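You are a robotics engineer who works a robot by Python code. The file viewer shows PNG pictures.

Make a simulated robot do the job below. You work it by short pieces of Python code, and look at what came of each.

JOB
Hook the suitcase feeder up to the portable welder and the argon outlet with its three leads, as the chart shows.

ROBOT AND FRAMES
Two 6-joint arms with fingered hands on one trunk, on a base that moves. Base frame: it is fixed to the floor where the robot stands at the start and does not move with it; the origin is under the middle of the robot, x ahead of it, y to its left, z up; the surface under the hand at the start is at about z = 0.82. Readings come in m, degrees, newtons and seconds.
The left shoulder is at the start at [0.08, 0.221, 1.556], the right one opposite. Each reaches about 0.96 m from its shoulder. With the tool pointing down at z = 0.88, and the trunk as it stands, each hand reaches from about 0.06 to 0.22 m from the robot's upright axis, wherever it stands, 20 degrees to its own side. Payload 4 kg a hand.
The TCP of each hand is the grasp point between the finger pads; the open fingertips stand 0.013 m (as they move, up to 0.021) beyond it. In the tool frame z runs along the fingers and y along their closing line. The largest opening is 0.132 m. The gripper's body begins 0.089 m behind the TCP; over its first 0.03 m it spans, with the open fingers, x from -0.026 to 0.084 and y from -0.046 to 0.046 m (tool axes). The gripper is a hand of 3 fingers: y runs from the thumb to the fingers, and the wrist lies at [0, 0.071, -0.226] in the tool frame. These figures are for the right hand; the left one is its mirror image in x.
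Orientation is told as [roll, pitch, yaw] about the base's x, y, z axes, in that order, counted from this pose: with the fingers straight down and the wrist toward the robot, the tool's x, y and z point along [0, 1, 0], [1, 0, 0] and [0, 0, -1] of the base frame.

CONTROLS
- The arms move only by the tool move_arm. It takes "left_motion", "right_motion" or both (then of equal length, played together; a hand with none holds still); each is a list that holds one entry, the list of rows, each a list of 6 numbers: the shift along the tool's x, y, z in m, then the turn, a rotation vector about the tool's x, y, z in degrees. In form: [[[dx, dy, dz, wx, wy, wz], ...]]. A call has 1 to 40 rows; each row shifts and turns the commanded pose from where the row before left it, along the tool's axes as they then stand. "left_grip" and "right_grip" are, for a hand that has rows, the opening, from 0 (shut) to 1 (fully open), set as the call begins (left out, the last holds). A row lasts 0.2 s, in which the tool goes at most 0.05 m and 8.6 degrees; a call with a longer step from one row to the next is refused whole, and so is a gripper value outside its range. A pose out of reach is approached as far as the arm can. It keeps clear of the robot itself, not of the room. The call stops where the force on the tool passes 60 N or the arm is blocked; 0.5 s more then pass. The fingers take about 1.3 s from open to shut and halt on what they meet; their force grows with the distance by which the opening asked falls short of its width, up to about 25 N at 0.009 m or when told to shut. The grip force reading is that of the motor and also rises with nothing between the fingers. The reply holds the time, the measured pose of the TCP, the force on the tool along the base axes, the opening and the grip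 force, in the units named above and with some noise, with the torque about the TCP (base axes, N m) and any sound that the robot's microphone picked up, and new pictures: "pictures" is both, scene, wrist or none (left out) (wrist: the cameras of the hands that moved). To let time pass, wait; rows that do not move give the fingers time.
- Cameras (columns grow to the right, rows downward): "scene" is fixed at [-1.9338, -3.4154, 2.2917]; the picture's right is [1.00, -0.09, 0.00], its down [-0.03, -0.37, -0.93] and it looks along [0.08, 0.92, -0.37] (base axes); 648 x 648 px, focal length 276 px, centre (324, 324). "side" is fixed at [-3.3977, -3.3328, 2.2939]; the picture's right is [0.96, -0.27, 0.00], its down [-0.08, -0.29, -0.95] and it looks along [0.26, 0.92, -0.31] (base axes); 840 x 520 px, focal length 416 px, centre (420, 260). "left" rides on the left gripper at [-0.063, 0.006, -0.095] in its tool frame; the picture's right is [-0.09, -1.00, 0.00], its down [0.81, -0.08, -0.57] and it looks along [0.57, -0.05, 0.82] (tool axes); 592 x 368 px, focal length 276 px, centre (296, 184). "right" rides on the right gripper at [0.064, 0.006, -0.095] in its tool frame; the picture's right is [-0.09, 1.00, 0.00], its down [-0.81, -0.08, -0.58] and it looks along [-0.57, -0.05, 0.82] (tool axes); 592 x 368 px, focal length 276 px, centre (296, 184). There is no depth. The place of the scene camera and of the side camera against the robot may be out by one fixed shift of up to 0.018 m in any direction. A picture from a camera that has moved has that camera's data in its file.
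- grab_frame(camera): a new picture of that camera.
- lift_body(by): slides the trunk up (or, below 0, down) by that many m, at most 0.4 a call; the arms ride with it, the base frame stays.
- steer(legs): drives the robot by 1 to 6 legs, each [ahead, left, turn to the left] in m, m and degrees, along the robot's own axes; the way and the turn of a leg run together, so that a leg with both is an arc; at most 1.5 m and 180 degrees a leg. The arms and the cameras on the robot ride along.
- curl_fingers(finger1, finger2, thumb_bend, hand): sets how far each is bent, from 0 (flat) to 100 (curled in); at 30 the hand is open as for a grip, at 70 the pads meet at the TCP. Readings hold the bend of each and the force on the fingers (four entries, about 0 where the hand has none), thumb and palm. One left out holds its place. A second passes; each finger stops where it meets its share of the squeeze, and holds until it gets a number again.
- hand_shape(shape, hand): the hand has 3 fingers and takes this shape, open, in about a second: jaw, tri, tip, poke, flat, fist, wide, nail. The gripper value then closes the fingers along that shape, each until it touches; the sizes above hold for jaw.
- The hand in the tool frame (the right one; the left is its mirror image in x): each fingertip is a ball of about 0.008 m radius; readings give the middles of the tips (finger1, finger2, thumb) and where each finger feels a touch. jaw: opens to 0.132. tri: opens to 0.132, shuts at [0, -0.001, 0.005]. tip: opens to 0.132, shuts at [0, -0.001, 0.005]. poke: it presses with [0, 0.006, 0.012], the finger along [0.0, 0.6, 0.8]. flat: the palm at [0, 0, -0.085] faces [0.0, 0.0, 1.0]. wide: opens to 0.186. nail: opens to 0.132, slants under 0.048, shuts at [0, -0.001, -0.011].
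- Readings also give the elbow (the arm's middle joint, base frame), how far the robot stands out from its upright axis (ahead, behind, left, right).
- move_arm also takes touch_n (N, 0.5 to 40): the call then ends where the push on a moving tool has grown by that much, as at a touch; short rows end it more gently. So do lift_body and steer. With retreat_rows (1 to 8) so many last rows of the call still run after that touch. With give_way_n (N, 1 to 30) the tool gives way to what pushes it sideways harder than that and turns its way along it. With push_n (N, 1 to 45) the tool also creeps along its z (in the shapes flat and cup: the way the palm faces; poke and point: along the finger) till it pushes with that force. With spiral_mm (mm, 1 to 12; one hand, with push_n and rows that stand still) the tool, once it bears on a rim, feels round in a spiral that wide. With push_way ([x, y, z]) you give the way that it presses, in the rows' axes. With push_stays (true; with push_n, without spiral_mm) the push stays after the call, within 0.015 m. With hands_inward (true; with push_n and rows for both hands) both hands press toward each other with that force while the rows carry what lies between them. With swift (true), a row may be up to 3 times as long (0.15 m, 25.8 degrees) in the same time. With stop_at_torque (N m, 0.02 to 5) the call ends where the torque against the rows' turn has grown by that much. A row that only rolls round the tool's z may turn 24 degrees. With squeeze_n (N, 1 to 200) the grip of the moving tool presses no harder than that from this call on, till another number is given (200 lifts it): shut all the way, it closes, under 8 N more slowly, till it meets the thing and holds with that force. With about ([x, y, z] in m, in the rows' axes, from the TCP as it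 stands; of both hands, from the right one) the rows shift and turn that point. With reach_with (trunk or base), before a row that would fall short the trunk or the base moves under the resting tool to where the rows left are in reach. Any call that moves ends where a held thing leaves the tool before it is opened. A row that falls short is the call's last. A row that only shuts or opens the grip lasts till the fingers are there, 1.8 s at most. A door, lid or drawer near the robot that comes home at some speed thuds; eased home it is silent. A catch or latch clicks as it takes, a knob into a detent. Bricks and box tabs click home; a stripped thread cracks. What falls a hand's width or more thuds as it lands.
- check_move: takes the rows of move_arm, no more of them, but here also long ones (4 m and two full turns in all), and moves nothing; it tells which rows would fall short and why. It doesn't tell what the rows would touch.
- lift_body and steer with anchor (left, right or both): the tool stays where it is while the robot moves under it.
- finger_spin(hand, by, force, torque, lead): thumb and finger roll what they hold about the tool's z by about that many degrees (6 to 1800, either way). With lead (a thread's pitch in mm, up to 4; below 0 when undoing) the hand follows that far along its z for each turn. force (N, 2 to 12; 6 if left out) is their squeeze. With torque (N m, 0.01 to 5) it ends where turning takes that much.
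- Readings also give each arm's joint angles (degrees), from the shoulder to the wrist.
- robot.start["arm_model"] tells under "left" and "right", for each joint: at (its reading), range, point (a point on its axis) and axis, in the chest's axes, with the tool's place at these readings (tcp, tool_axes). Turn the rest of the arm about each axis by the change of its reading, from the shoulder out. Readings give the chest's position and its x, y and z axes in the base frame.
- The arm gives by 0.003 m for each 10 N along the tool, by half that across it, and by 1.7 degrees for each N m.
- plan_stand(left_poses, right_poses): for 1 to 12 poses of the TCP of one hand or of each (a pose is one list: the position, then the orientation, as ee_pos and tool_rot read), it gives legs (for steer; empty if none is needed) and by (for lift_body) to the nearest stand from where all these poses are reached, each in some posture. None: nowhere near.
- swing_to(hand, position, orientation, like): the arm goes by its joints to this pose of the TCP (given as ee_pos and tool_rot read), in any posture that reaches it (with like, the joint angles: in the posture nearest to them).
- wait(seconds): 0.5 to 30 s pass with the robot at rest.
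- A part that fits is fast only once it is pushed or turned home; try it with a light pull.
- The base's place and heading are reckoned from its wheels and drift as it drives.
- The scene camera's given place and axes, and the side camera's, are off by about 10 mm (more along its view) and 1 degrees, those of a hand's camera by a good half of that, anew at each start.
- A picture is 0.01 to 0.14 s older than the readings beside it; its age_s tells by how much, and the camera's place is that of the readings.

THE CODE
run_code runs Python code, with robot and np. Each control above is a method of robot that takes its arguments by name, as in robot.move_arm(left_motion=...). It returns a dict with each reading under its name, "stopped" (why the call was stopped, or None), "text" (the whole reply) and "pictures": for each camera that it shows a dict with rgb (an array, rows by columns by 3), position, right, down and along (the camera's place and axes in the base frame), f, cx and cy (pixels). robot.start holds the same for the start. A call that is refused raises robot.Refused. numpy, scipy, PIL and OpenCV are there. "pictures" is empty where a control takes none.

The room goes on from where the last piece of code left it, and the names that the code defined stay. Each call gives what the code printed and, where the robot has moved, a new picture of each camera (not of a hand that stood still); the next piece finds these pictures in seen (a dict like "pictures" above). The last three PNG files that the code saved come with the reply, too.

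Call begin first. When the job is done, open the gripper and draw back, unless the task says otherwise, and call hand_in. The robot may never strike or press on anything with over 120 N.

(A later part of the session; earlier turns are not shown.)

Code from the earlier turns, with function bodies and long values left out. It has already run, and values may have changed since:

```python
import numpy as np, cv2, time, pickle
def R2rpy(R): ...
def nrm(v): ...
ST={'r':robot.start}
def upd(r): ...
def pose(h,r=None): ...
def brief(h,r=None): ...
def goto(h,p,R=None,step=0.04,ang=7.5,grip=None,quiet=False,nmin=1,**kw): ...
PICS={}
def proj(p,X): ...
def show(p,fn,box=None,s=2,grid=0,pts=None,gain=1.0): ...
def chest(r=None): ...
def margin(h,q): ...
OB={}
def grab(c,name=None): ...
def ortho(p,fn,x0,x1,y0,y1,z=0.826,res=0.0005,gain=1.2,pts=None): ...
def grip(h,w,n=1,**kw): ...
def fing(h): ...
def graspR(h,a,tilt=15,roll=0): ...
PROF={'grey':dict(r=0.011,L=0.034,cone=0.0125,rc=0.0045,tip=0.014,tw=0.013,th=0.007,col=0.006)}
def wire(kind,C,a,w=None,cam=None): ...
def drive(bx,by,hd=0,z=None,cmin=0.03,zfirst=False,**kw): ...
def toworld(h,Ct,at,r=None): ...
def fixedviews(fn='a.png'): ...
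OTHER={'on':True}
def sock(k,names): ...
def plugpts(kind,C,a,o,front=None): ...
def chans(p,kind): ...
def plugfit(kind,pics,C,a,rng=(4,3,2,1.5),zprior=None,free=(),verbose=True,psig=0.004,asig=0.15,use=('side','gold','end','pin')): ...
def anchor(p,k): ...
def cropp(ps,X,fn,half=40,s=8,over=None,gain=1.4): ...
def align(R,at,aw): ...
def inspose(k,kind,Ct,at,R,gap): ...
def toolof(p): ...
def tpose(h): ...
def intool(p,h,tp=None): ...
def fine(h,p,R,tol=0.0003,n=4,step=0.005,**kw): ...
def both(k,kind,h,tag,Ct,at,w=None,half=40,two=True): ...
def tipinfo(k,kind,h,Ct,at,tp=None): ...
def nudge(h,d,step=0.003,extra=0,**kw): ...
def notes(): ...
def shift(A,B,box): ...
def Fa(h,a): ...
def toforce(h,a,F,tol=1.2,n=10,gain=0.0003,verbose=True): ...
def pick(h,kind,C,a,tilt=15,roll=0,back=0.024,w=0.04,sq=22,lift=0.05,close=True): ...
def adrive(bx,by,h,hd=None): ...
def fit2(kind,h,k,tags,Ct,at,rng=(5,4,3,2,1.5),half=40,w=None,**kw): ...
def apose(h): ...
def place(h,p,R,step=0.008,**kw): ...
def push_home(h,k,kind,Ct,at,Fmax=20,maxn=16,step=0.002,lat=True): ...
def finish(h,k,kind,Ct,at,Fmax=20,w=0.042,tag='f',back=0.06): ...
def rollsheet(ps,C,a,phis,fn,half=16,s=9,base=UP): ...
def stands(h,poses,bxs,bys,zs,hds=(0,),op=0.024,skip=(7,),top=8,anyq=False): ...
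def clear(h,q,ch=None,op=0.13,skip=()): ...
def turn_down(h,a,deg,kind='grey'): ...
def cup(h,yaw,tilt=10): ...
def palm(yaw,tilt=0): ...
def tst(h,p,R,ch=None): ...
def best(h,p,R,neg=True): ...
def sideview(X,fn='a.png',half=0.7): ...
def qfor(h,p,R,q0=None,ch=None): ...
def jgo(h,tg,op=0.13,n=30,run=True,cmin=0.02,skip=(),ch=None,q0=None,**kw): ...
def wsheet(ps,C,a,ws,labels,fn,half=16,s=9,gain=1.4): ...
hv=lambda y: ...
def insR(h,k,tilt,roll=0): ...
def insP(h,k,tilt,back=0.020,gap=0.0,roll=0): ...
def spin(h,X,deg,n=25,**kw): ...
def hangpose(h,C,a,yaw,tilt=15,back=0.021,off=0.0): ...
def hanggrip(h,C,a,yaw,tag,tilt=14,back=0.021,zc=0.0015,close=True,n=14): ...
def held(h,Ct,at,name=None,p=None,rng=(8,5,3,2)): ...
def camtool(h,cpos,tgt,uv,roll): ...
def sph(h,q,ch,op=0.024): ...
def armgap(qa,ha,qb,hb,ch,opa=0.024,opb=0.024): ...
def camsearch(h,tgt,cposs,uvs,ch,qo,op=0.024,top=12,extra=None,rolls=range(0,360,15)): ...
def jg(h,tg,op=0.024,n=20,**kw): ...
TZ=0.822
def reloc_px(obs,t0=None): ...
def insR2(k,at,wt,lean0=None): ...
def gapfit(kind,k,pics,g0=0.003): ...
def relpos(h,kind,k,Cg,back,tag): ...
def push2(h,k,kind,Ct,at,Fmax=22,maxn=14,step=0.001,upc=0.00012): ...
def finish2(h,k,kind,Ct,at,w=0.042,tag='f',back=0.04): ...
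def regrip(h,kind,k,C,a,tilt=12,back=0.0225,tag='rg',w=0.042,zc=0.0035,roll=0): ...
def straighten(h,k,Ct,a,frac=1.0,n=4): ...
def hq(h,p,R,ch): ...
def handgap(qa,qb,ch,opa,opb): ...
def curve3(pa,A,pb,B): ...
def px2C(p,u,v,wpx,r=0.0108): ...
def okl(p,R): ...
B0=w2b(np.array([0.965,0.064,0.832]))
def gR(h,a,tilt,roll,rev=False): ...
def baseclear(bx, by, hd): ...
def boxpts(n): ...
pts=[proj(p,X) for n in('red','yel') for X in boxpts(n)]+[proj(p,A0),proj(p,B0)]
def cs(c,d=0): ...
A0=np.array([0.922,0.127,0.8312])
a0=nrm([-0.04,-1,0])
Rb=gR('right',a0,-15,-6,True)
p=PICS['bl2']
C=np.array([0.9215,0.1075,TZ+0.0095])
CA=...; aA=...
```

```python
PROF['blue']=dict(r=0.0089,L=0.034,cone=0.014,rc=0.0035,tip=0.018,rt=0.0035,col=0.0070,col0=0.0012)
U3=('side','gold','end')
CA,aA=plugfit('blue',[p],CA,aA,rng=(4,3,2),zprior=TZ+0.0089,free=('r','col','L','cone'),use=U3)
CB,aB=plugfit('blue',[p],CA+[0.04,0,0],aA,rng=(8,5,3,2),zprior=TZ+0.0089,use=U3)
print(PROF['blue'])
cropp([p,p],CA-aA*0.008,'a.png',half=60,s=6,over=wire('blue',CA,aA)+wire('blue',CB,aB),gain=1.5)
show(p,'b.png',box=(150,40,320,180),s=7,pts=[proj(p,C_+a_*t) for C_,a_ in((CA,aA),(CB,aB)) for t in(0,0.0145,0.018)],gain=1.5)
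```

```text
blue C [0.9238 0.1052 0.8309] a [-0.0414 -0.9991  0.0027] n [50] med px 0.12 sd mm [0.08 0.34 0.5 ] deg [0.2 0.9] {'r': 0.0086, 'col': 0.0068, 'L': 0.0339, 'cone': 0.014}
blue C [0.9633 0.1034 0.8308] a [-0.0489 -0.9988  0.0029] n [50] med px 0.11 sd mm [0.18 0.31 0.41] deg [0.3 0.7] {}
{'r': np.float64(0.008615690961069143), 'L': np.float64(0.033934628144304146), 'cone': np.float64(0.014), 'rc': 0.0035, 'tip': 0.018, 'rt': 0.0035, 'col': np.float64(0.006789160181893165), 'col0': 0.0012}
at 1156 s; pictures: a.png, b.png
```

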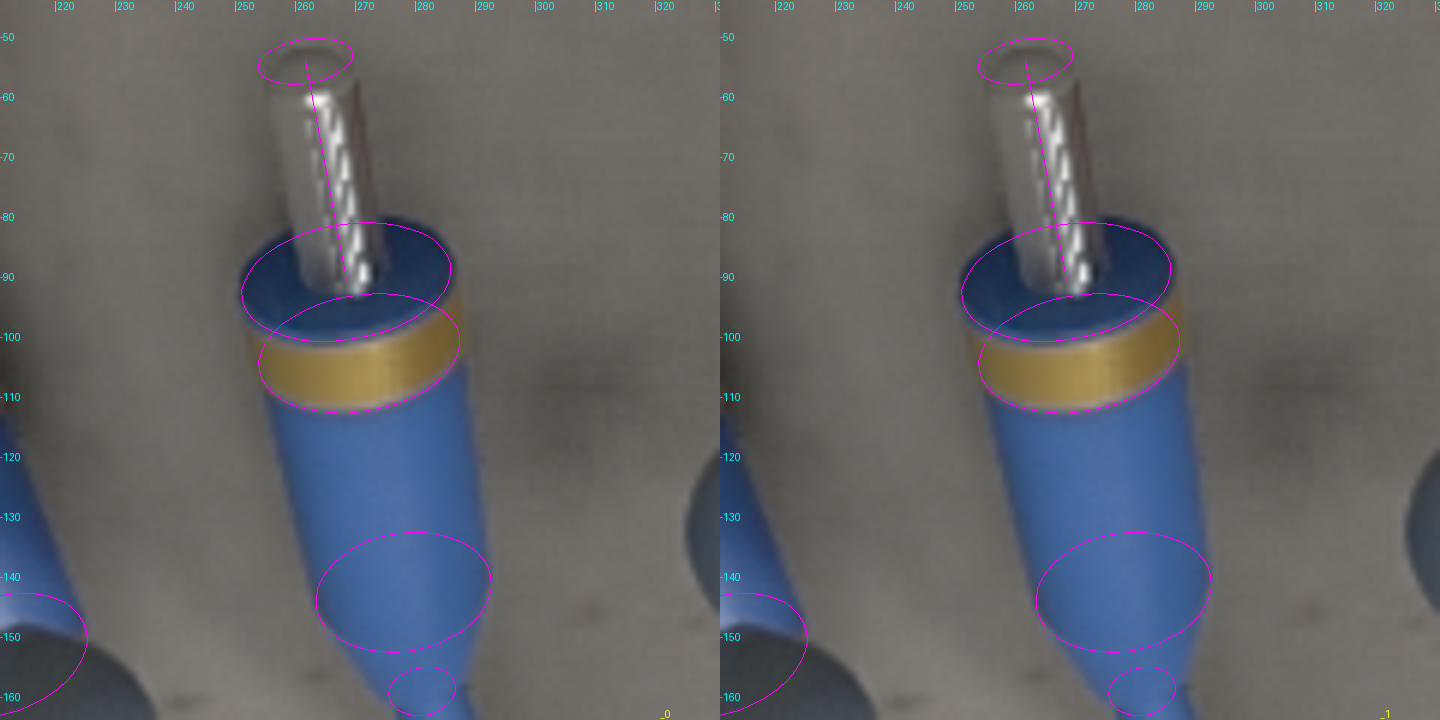

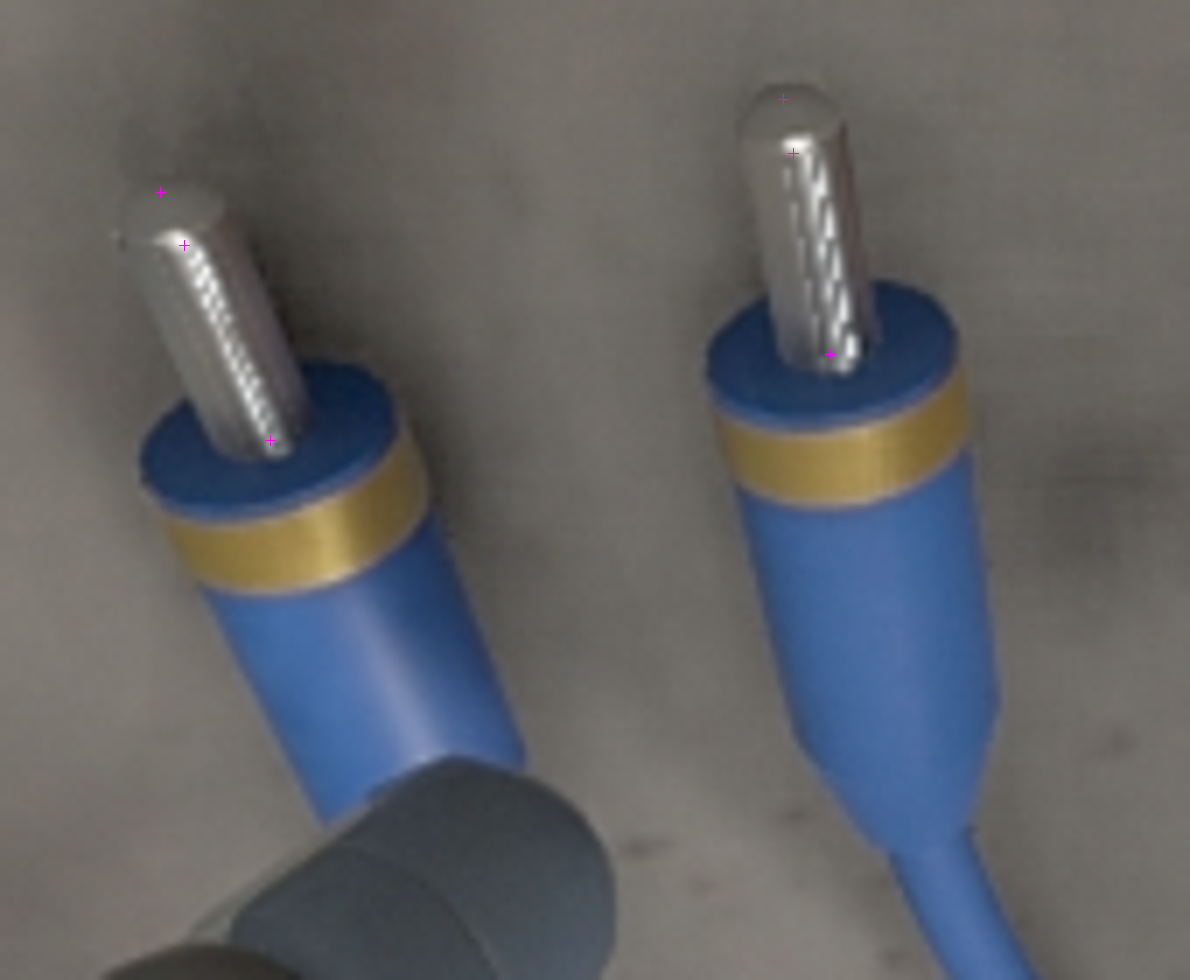

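```python
PROF['blue'].update(r=0.0087,tip=0.0187)
c=CA-aA*0.019;c[2]=TZ+0.0087
for tl,ro in((-15,-6),(-13,-4),(-12,-3),(-10,-3),(-10,-6)):
    R=gR('right',aA*[1,1,0],tl,ro,True);tcp=c-R[:,2]*0.006+R[:,1]*0.0025;q=qfor('right',tcp,R);print(tl,ro,np.round(q),round(margin('right',q)),clear('right',q,None,0.03,(7,6)))
Rb=gR('right',aA*[1,1,0],-13,-4,True);tcp=c-Rb[:,2]*0.005+Rb[:,1]*0.0025
grip('right',0.028)
goto('right',tcp+[0,0,0.026],Rb,step=0.008,touch_n=4);notes()
p=grab('right','bl3');CA,aA=plugfit('blue',[p],CA,aA,rng=(4,3,2),zprior=TZ+0.0087,use=U3)
c=CA-aA*0.019;c[2]=TZ+0.0087;tcp=c-Rb[:,2]*0.005+Rb[:,1]*0.0025
goto('right',tcp+[0,0,0.018],Rb,step=0.004,touch_n=3)
r=goto('right',tcp+[0,0,-0.003],Rb,step=0.002,touch_n=2.0);notes();fing('right')
pp,RR=pose('right');print('tip heights',[np.round((pp+RR@np.array(t)),4) for t in r['right_fingertips']])
```

```text
-15 -6 [   2.   40.    0.   27.  -10.  -32. -138.] 25 (0.026, 'red', 'fore')
-13 -4 [   1.   39.    0.   30.  -15.  -33. -135.] 28 (0.015, 'red', 'fore')
-12 -3 [   0.   38.    0.   31.  -18.  -33. -133.] 29 (0.01, 'red', 'fore')
-10 -3 [  -1.   40.    0.   28.  -21.  -33. -131.] 26 (0.007, 'red', 'fore')
-10 -6 [   0.   46.    0.   16.  -19.  -30. -132.] 14 (0.02, 'red', 'fore')
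right t 1158.0 pos [0.9217, 0.1224, 0.8625] rot [-13.2, -3.8, 177.9] F [-0.1, -1.1, 0.0] T [0.0, 0.0, 0.02] open 0.0281 gf 0.1 q [0.9, 33.6, 0.0, 44.3, -11.8, -41.0, -139.2] stopped None
blue C [0.9239 0.1067 0.829 ] a [-0.0408 -0.999   0.0179] n [50] med px 0.12 sd mm [0.12 0.77 0.97] deg [0.2 1.5] {}
right t 1159.5 pos [0.9214, 0.1257, 0.8515] rot [-13.1, -4.1, 177.5] F [0.8, -0.1, -0.2] T [-0.04, 0.0, 0.03] open 0.0281 gf 0.1 q [0.7, 35.4, 0.0, 39.8, -12.9, -38.7, -137.5] stopped None
right t 1162.3 pos [0.9232, 0.1243, 0.8374] rot [-13.1, -4.1, 177.5] F [-0.8, -0.7, 1.6] T [-0.01, -0.01, 0.0] open 0.0277 gf 0.0 q [0.8, 37.3, 0.0, 33.9, -14.1, -34.8, -136.2] stopped stopped in row 10 (right hand): the force on the tool changed by as much as was asked; the commanded pose now lies on the row's line, as far along as the tool got
["stopped in row 10 (right hand): the force on the tool changed by as much as was asked; the commanded pose now lies on the row's line, as far along as the tool got"]
right jaw open 0.0277 bend [61.0, 62.0, 62.0] tips [[0.0117, 0.0211, 0.006], [-0.012, 0.0216, 0.0052], [0.0004, -0.0231, 0.004]] ff [0.0, 0.0, 0.0, 0.0, 1.6, 0.0] gf 0.0
    right_touch [None, None, [0.0044, -0.0248, 0.0143]]
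tip heights [array([0.9011, 0.1152, 0.8304]), array([0.9021, 0.1381, 0.8366]), array([0.946 , 0.1238, 0.8318])]
at 1162 s; pictures: scene, right, side
```

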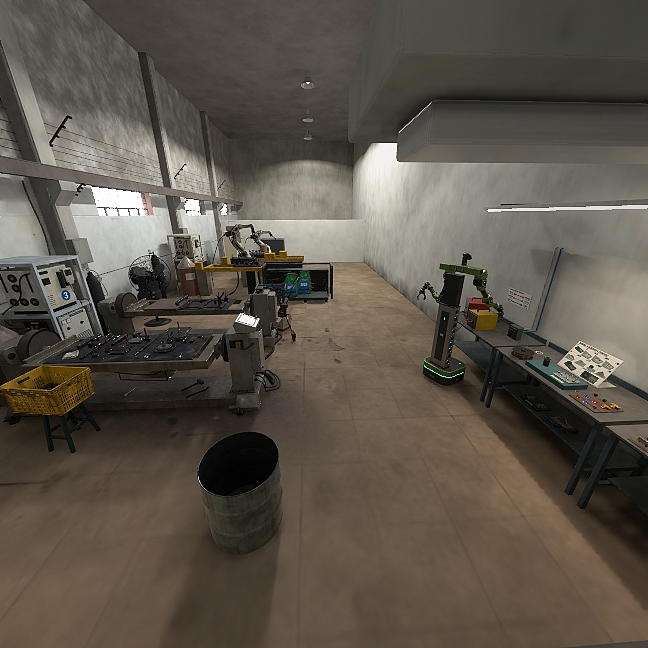

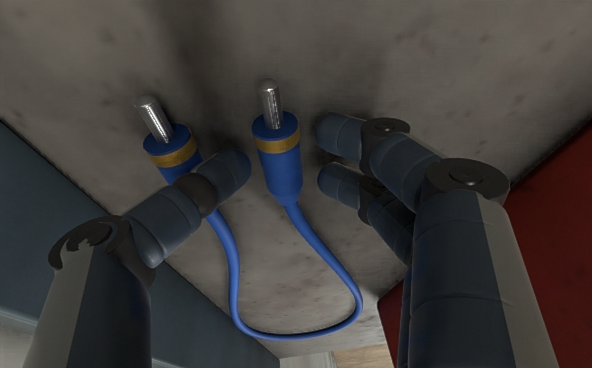

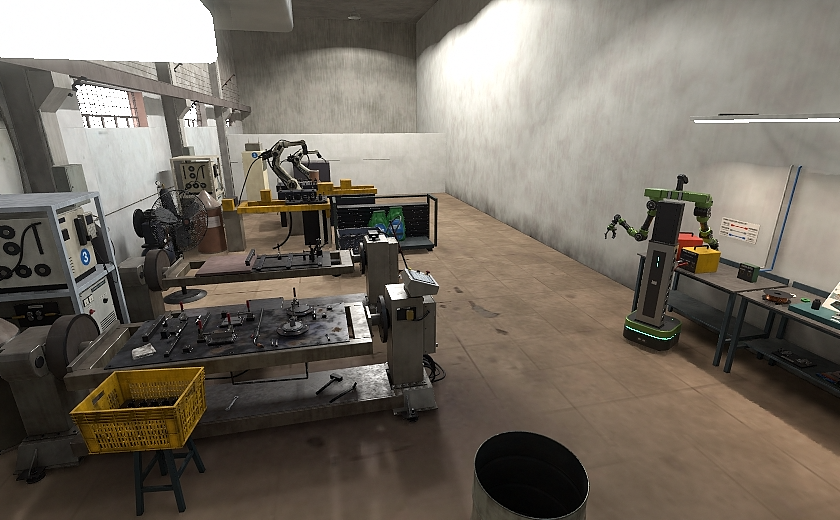

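```python
grip('right',0.0,squeeze_n=7);fing('right');grip('right',0.0,squeeze_n=12,n=3);fing('right')
pp,RR=pose('right');goto('right',pp+[0,-0.025,0.012],step=0.006);notes();fing('right')
p=grab('right','bl4');pp,RR=toolof(p)
q_=intool(p,'right');Ct0=RR.T@(c-tcp)+RR.T@aA*0.019;at0=RR.T@aA
Cb,ab=plugfit('blue',[q_],Ct0,at0,rng=(8,5,3,2),use=U3);print('centre at thumb',Cb-ab*(Cb[0]/ab[0]))
cropp([q_,q_],Cb-ab*0.008,'a.png',half=72,s=5,over=wire('blue',Cb,ab),gain=1.5)
```

```text
right jaw open 0.0115 bend [66.0, 66.0, 67.0] tips [[0.0118, 0.0155, 0.0054], [-0.0117, 0.0146, 0.0047], [0.0002, -0.0147, 0.0044]] ff [6.7, 2.6, 0.0, 0.0, 7.3, 0.1] gf 7.2
    right_touch [[0.0123, 0.0094, 0.0092], [-0.011, 0.0086, 0.0084], [0.001, -0.0078, 0.0053]]
right jaw open 0.0117 bend [66.0, 66.0, 67.0] tips [[0.0118, 0.0155, 0.0054], [-0.012, 0.0141, 0.0046], [0.0005, -0.0149, 0.0034]] ff [8.8, 5.1, 0.0, 0.0, 11.8, 0.1] gf 12.1
    right_touch [[0.012, 0.0102, 0.0081], [-0.011, 0.0097, 0.0071], [0.0006, -0.0079, 0.0051]]
right t 1165.9 pos [0.9218, 0.0989, 0.8489] rot [-13.1, -4.1, 177.5] F [0.7, -0.3, 0.1] T [0.0, -0.01, -0.02] open 0.0117 gf 11.8 q [3.1, 32.0, 0.0, 45.4, -10.1, -40.5, -141.9] stopped None
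right jaw open 0.0117 bend [66.0, 66.0, 67.0] tips [[0.0118, 0.0155, 0.0054], [-0.012, 0.0141, 0.0046], [0.0005, -0.0149, 0.0034]] ff [6.8, 5.1, 0.0, 0.1, 11.9, 0.1] gf 11.8
    right_touch [[0.0113, 0.0092, 0.0062], [-0.0113, 0.0094, 0.007], [0.0003, -0.0079, 0.0054]]
blue C [0.0189 0.0001 0.0027] a [ 0.9675 -0.0274 -0.2516] n [33] med px 0.19 sd mm [1.12 0.17 1.92] deg [0.3 1.9] {}
centre at thumb [0.     0.0006 0.0076]
at 1166 s; pictures: scene, right, side, a.png
```

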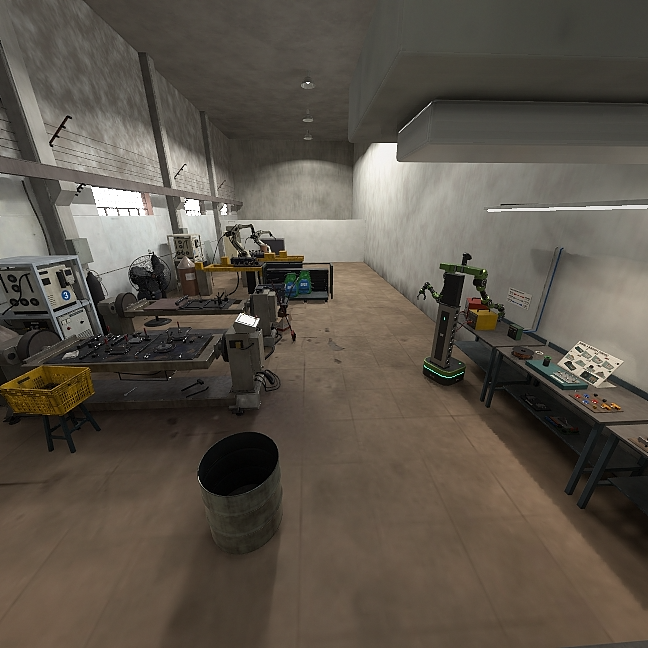

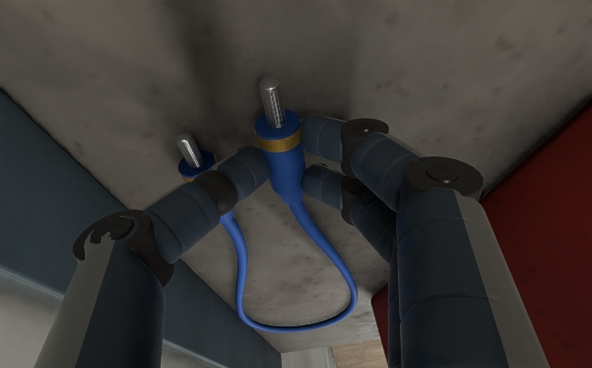

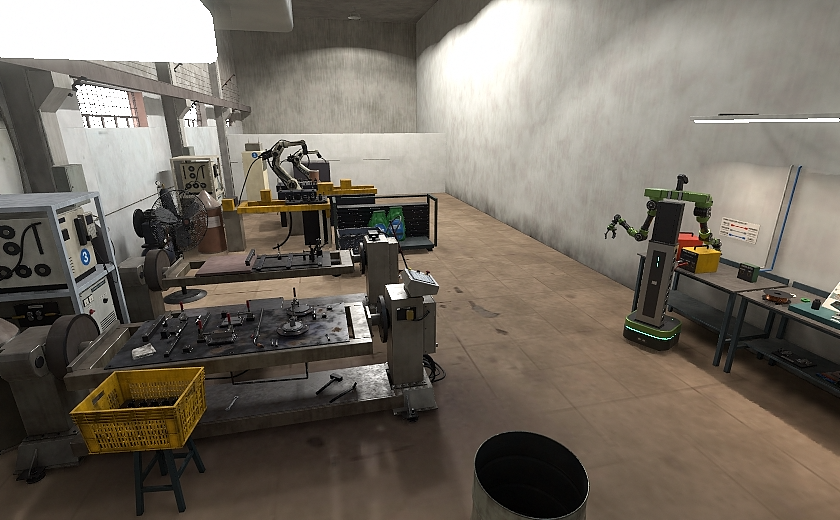

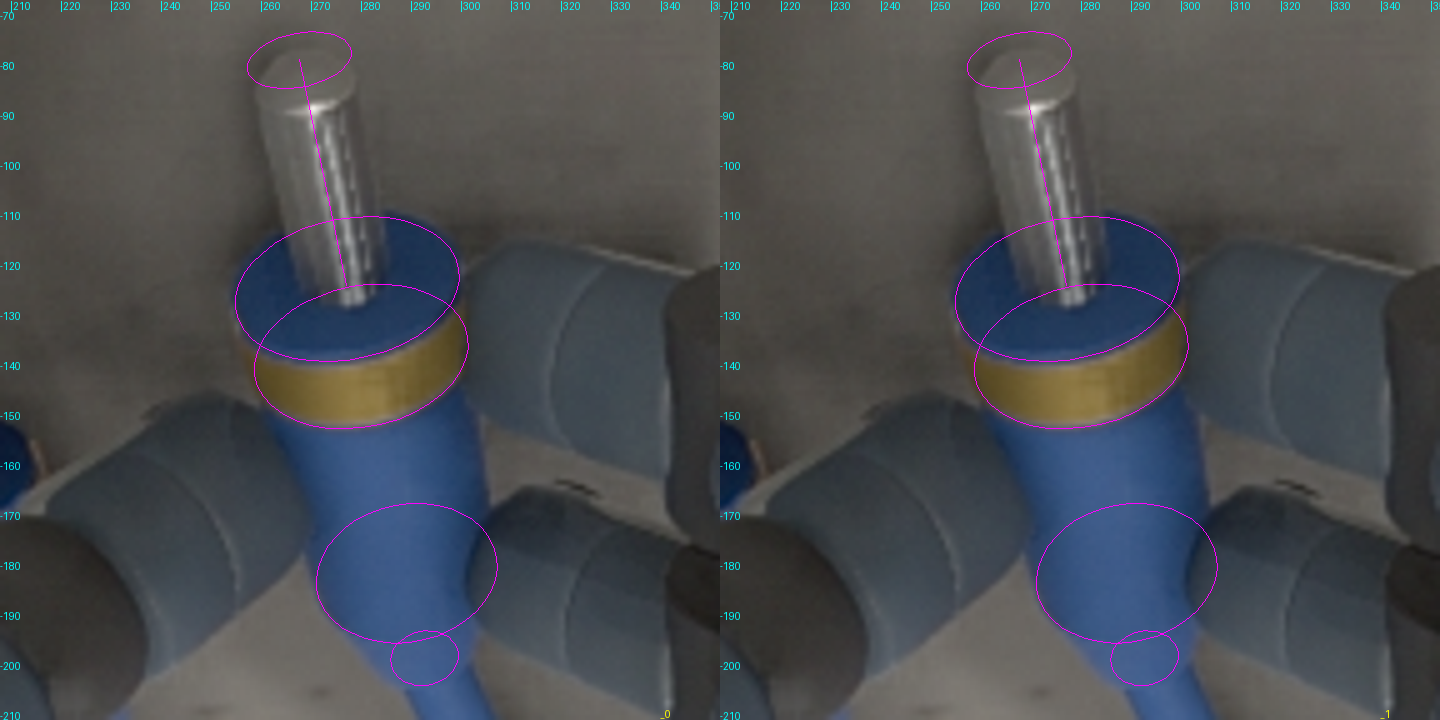

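```python
pp,RR=pose('right')
jgo('right',[(np.array([0.91,0.04,0.885]),RR),(np.array([0.89,-0.04,0.92]),RR)],op=0.012,n=24,skip=(7,),cmin=0.012);fing('right')
r=upd(robot.lift_body(by=0.08));print(r['stopped']);brief('right')
p=grab('right','bl5');show(p,'a.png',s=2)
```

```text
right end q [  16   16    0   82    2  -60 -161] margin 11 clear (0.008, 'yelh', 'fore') step 0.013 ang 0.0
Traceback (most recent call last):
  File "code201", line 2, in <module>
    jgo('right',[(np.array([0.91,0.04,0.885]),RR),(np.array([0.89,-0.04,0.92]),RR)],op=0.012,n=24,skip=(7,),cmin=0.012);fing('right')
    ~~~^^^^^^^^^^^^^^^^^^^^^^^^^^^^^^^^^^^^^^^^^^^^^^^^^^^^^^^^^^^^^^^^^^^^^^^^^^^^^^^^^^^^^^^^^^^^^^^^^^^^^^^^^^^^^^^^
  File "code101", line 18, in jgo
    if m<1 or cl[0]<cmin or st>0.049 or an>8.4: raise RuntimeError('jgo refused')
                                                ^^^^^^^^^^^^^^^^^^^^^^^^^^^^^^^^^
RuntimeError: jgo refused
at 1166 s; pictures: none, as the robot has not moved
```

```python
r=upd(robot.lift_body(by=0.085));print(r['stopped']);brief('right');fing('right')
pp,RR=pose('right')
jgo('right',[(np.array([0.91,0.02,0.92]),RR)],op=0.012,n=12,skip=(7,),cmin=0.02);fing('right')
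x,y,hd=ST['r']['robot x, y, heading'];drive(x-0.07,y-0.15,hd)
brief('right');fing('right');p=grab('right','bl5');show(p,'a.png',s=2)
```

```text
None
right t 1167.7 pos [0.9218, 0.0991, 0.9338] rot [-13.1, -4.1, 177.5] F [-0.3, 0.5, -1.9] T [-0.04, -0.04, -0.01] open 0.0116 gf 11.7 q [3.1, 32.1, 0.0, 45.2, -10.2, -40.3, -141.8] stopped None
right jaw open 0.0116 bend [66.0, 66.0, 67.0] tips [[0.0118, 0.0155, 0.0054], [-0.012, 0.0141, 0.0046], [0.0005, -0.0149, 0.0034]] ff [6.8, 4.7, 0.0, 0.1, 11.7, 0.1] gf 11.7
    right_touch [[0.0109, 0.009, 0.0066], [-0.0113, 0.0096, 0.0069], [0.0009, -0.0079, 0.0058]]
right end q [  10   25    0   55   -3  -42 -153] margin 19 clear (0.057, 'wall', 'knuckle') step 0.013 ang 0.1
right t 1170.4 pos [0.9093, 0.0199, 0.921] rot [-13.1, -4.1, 177.5] F [1.2, -0.3, -1.5] T [-0.01, 0.02, -0.03] open 0.0116 gf 12.1 q [10.5, 24.0, 0.0, 56.1, -3.0, -42.3, -153.3] stopped None
right jaw open 0.0116 bend [66.0, 66.0, 67.0] tips [[0.0118, 0.0155, 0.0054], [-0.012, 0.0141, 0.0046], [0.0005, -0.0149, 0.0034]] ff [6.7, 4.8, 0.0, 0.0, 11.6, 0.0] gf 12.1
    right_touch [[0.011, 0.009, 0.0062], [-0.0108, 0.0091, 0.007], [0.0009, -0.0082, 0.0061]]
drive clear (0.068, 'wall', 'knuckle', 'right')
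base [0.1114, -0.176, 27.9] None
right t 1172.7 pos [0.8393, -0.1311, 0.9213] rot [-12.8, -4.2, 177.2] F [0.7, -0.3, -0.8] T [0.01, -0.02, -0.01] open 0.0118 gf 11.6 q [10.4, 24.0, 0.0, 56.0, -3.4, -42.3, -153.1] stopped None
right jaw open 0.0118 bend [66.0, 66.0, 66.0] tips [[0.0118, 0.0155, 0.0054], [-0.012, 0.0141, 0.0046], [0.0005, -0.0149, 0.0034]] ff [6.5, 4.7, 0.1, 0.1, 11.5, 0.0] gf 11.6
    right_touch [[0.0109, 0.0085, 0.0064], [-0.0115, 0.0087, 0.0075], [0.001, -0.0081, 0.0061]]
at 1173 s; pictures: scene, right, left, side, a.png
```

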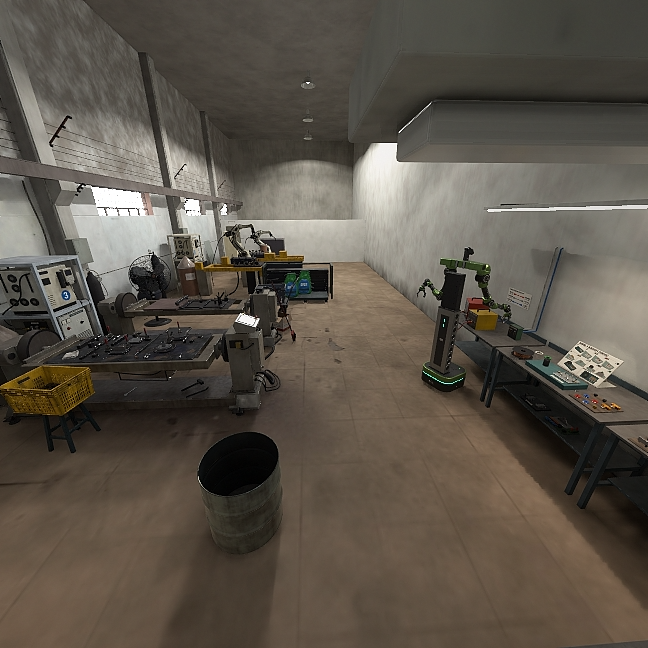

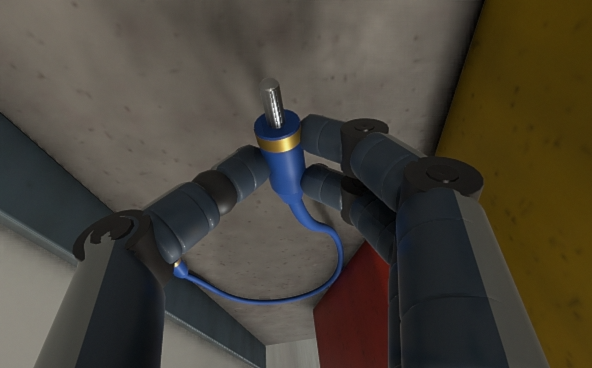

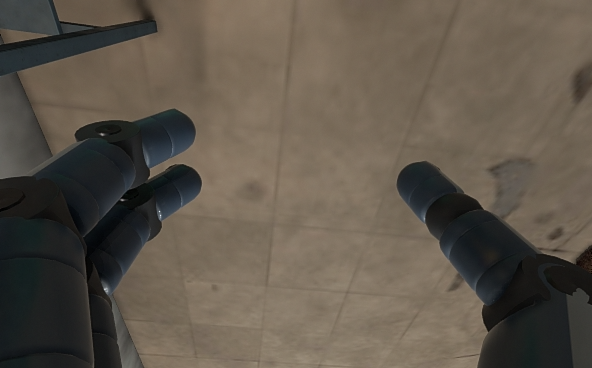

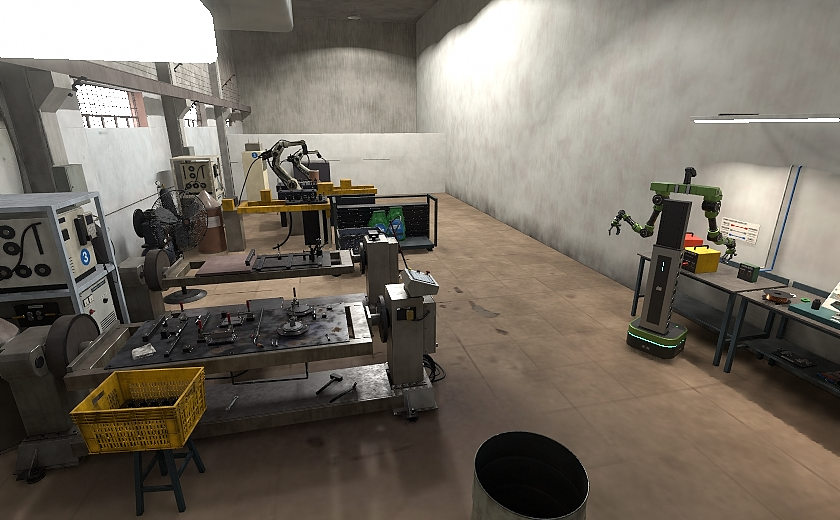

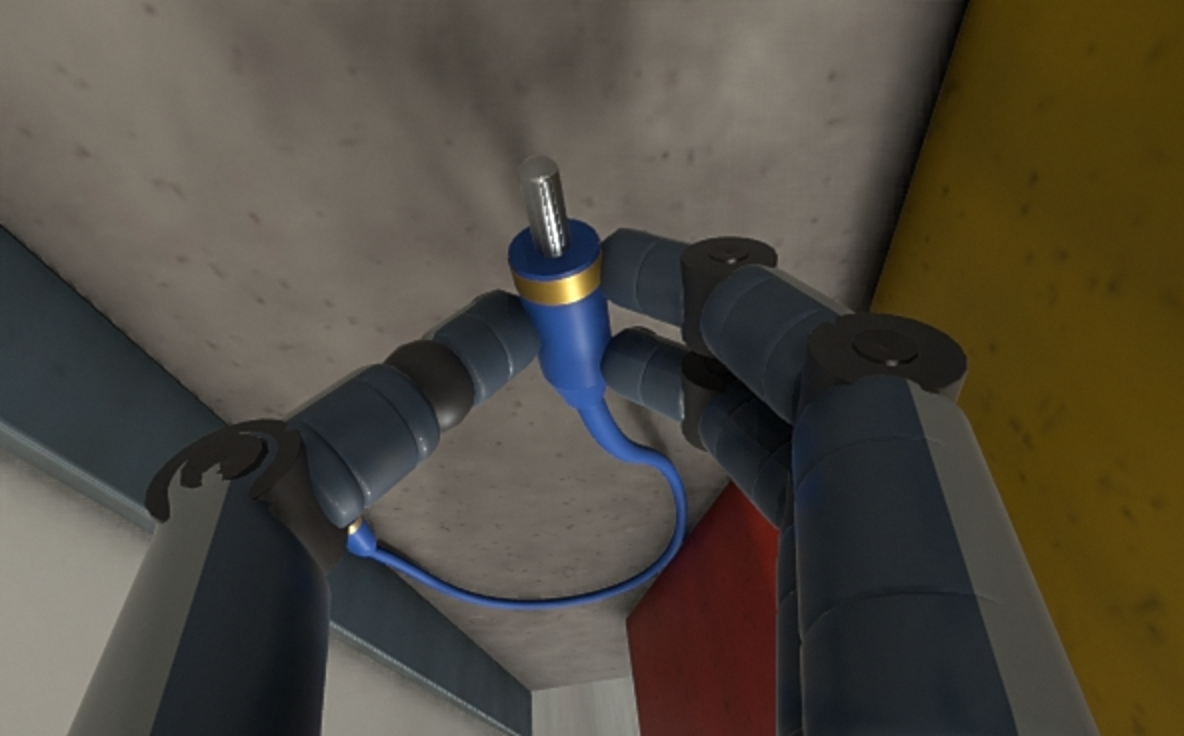

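```python
pp,RR=pose('right')
jgo('right',[(pp+[-0.01,-0.0,0.09],RR)],op=0.012,n=12,skip=(7,),cmin=0.02)
x,y,hd=ST['r']['robot x, y, heading'];drive(x-0.07,y-0.14,hd);brief('right')
p=grab('right','bl6');show(p,'a.png',s=2)
x,y,hd=ST['r']['robot x, y, heading'];drive(x-0.08,y-0.12,hd)
brief('right');fing('right');p=grab('right','bl7');show(p,'b.png',s=2)
```

```text
right end q [  10   21    0   76   -3  -59 -154] margin 18 clear (0.063, 'yel', 'knuckle') step 0.014 ang 0.0
['heard: thud', 'stopped in row 8 (right hand): the held thing left the tool; the commanded pose is now the measured one']
right t 1174.7 pos [0.836, -0.1308, 0.9641] rot [-12.9, -4.2, 177.4] F [0.3, 0.1, -0.3] T [0.01, 0.01, 0.01] open 0.0 gf 2.0 q [10.2, 22.0, 0.0, 66.6, -3.1, -50.9, -153.4] stopped stopped in row 8 (right hand): the held thing left the tool; the commanded pose is now the measured one
    heard thud
Traceback (most recent call last):
  File "code203", line 2, in <module>
    jgo('right',[(pp+[-0.01,-0.0,0.09],RR)],op=0.012,n=12,skip=(7,),cmin=0.02)
    ~~~^^^^^^^^^^^^^^^^^^^^^^^^^^^^^^^^^^^^^^^^^^^^^^^^^^^^^^^^^^^^^^^^^^^^^^^
  File "code101", line 23, in jgo
    if r['stopped']: raise RuntimeError(r['stopped'])
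                     ^^^^^^^^^^^^^^^^^^^^^^^^^^^^^^^^
RuntimeError: stopped in row 8 (right hand): the held thing left the tool; the commanded pose is now the measured one
at 1175 s; pictures: scene, right, side
```

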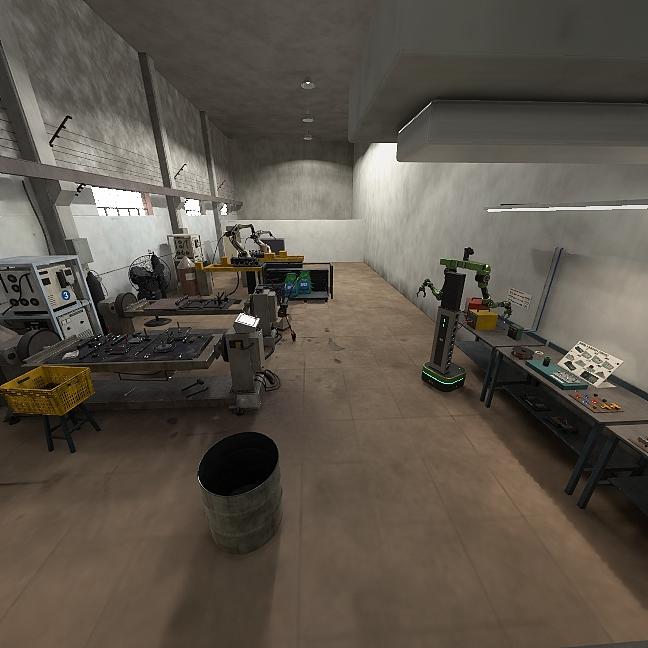

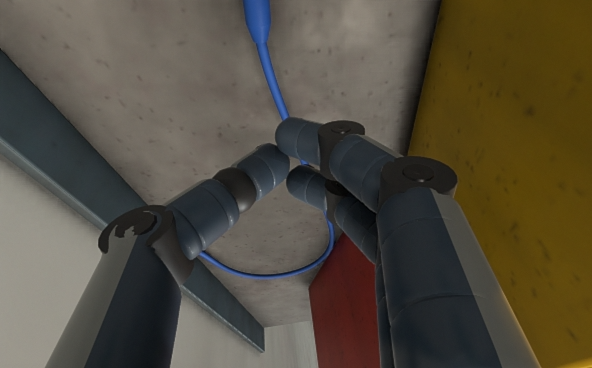

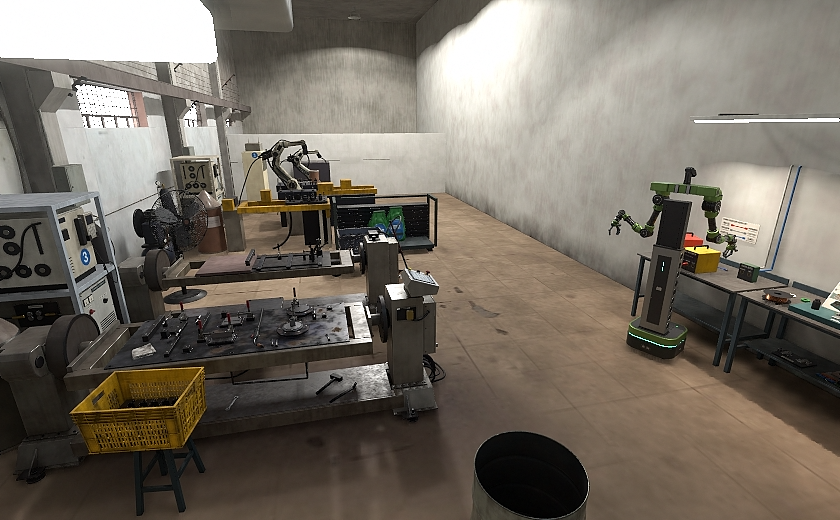

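```python
grip('right',0.05,squeeze_n=200)
pp,RR=pose('right');R=gR('right',[0,-1,0],12,-6,True)
jg('right',[(np.array([0.84,-0.20,1.10]),R)],op=0.05,n=16,cmin=0.02)
p=grab('right','bl8');show(p,'a.png',s=2)
ortho(p,'b.png',0.68,1.06,-0.35,0.3,z=0.8307,res=0.0005)
```

```text
right end q [   8   27    0   81  -20  -79 -167] margin 5 clear (0.058, 'yel', 'knuckle') step 0.018 ang 3.1
right t 1179.3 pos [0.8389, -0.1983, 1.0986] rot [12.1, -5.8, -179.7] F [0.0, 0.4, 0.4] T [-0.02, 0.0, -0.03] open 0.05 gf 0.0 q [8.0, 26.3, 0.0, 82.9, -20.2, -79.3, -166.8] stopped None
at 1179 s; pictures: scene, right, side, a.png, b.png
```

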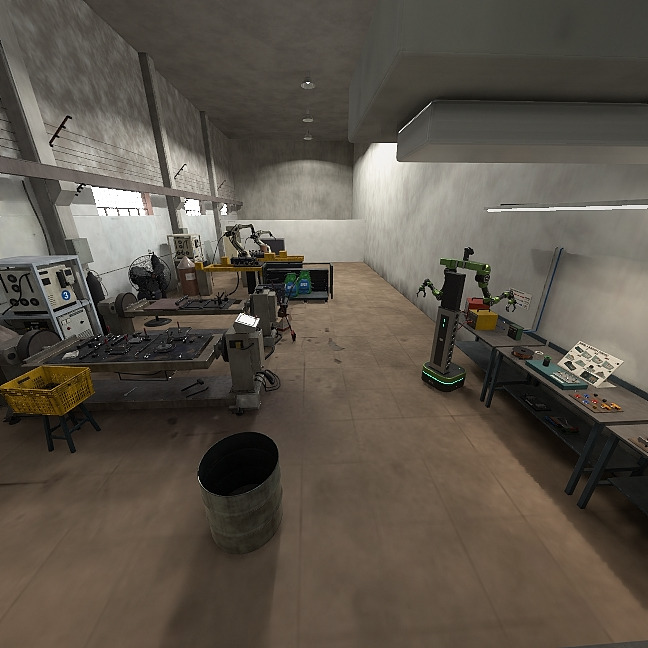

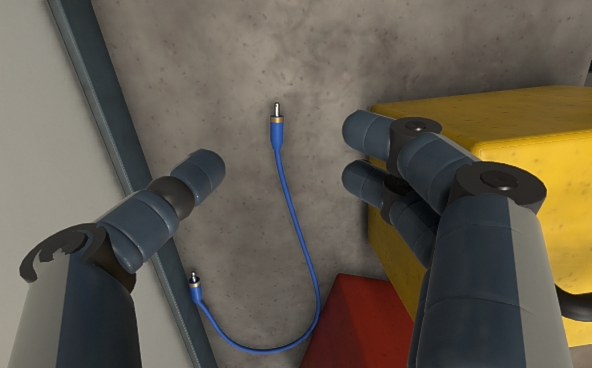

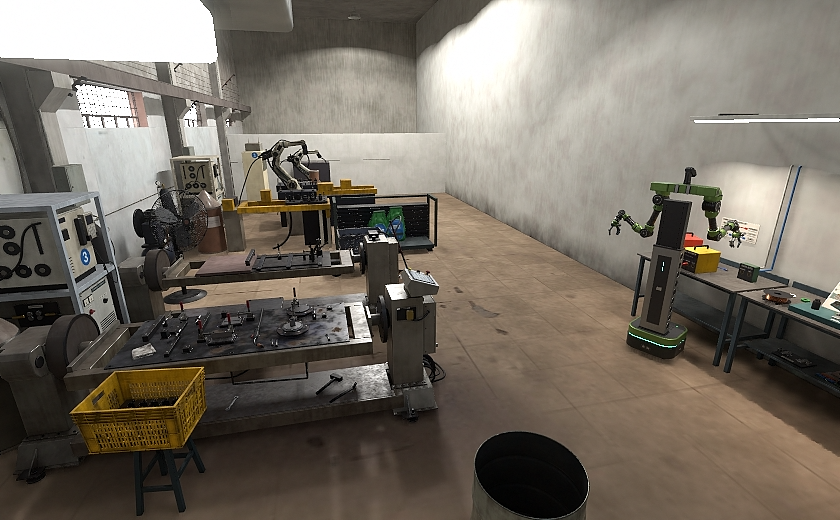

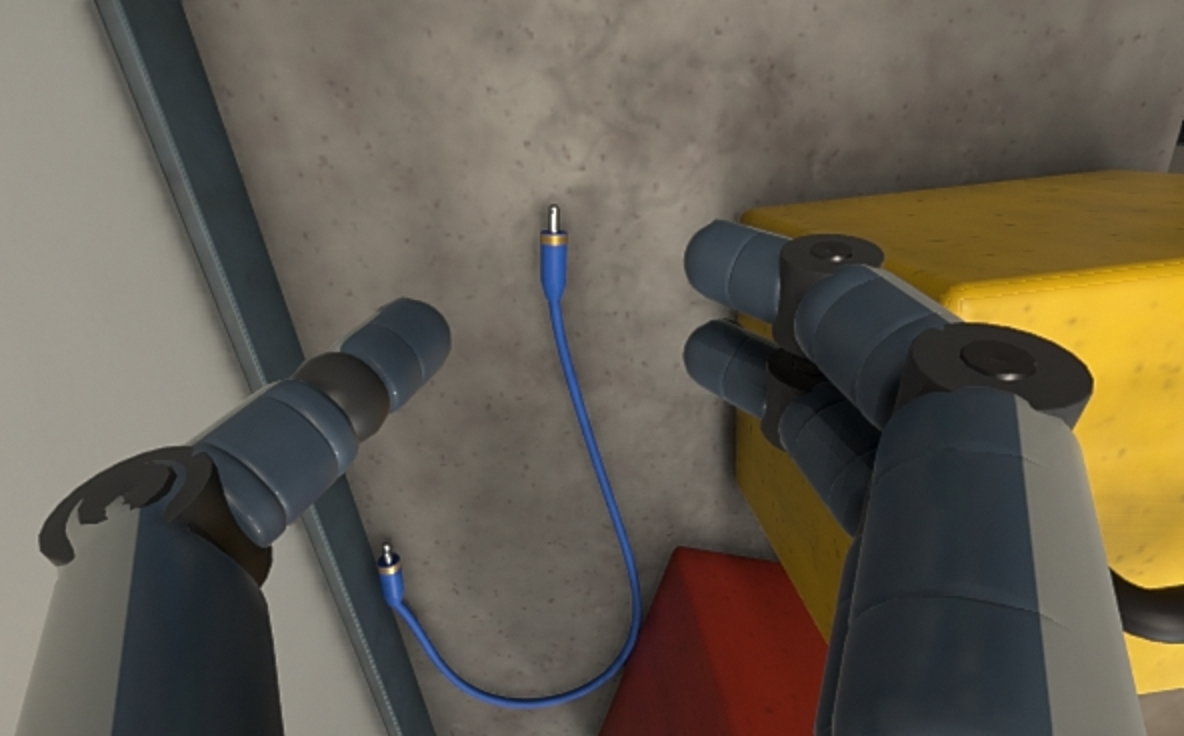

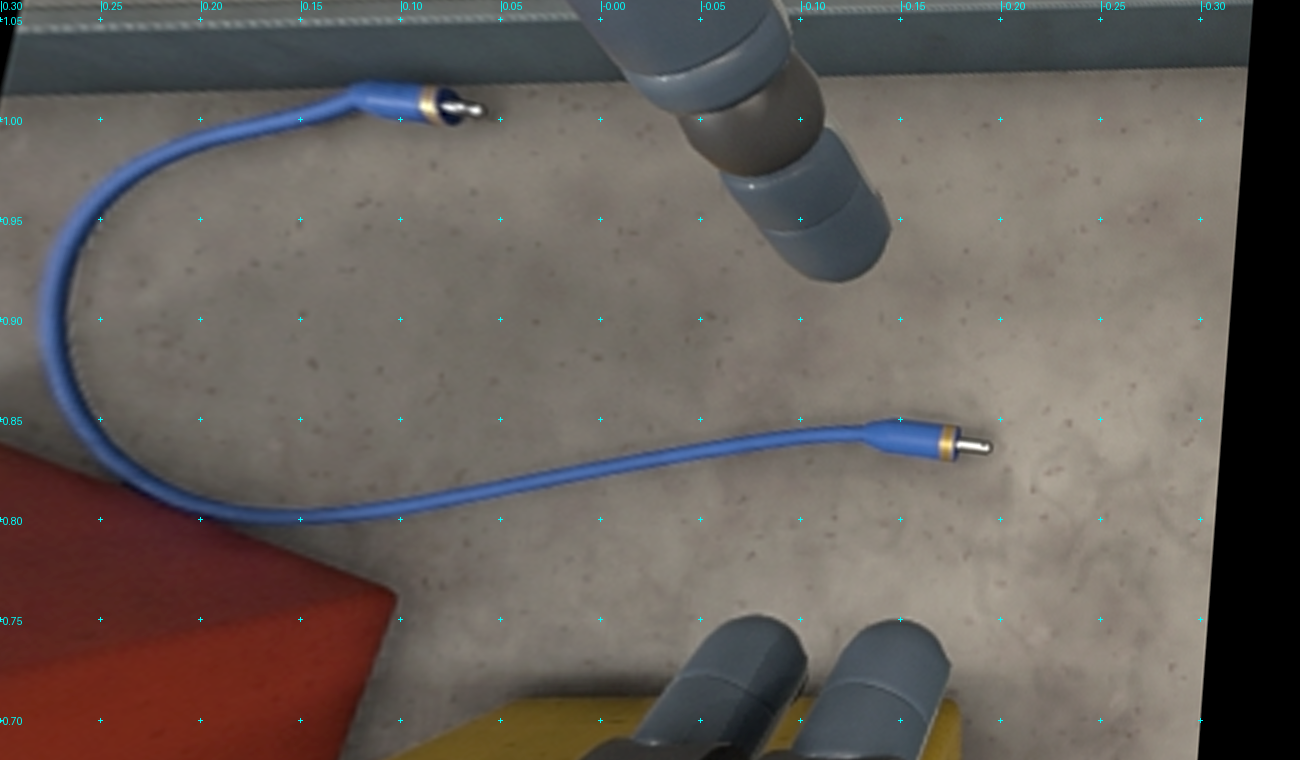

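```python
CA,aA=plugfit('blue',[PICS['bl8']],np.array([0.838,-0.177,0.8307]),nrm([-0.1,-1,0]),rng=(4,3,2),zprior=TZ+0.0087,use=U3)
c=CA-aA*0.022
OTHER['on']=False
for tl in(4,):
    R=graspR('right',aA*[1,1,0],tl,0);print(R2rpy(R))
    stands('right',[(c+[0,0,0.005],R),(c+[0,0,0.06],R)],[0.08,0.11,0.14,0.17,0.2],[-0.25,-0.18,-0.1,0],[1.38,1.42,1.46,1.5,1.54],hds=(0,14,28),op=0.03,top=14,skip=(6,7))
OTHER['on']=True
```

```text
blue C [ 0.8381 -0.1776  0.8306] a [-0.125  -0.9921  0.0039] n [53] med px 0.31 sd mm [0.32 0.2  0.55] deg [0.8 0.9] {}
[-4.      0.     -7.1811]
at 1179 s; pictures: none, as the robot has not moved
```

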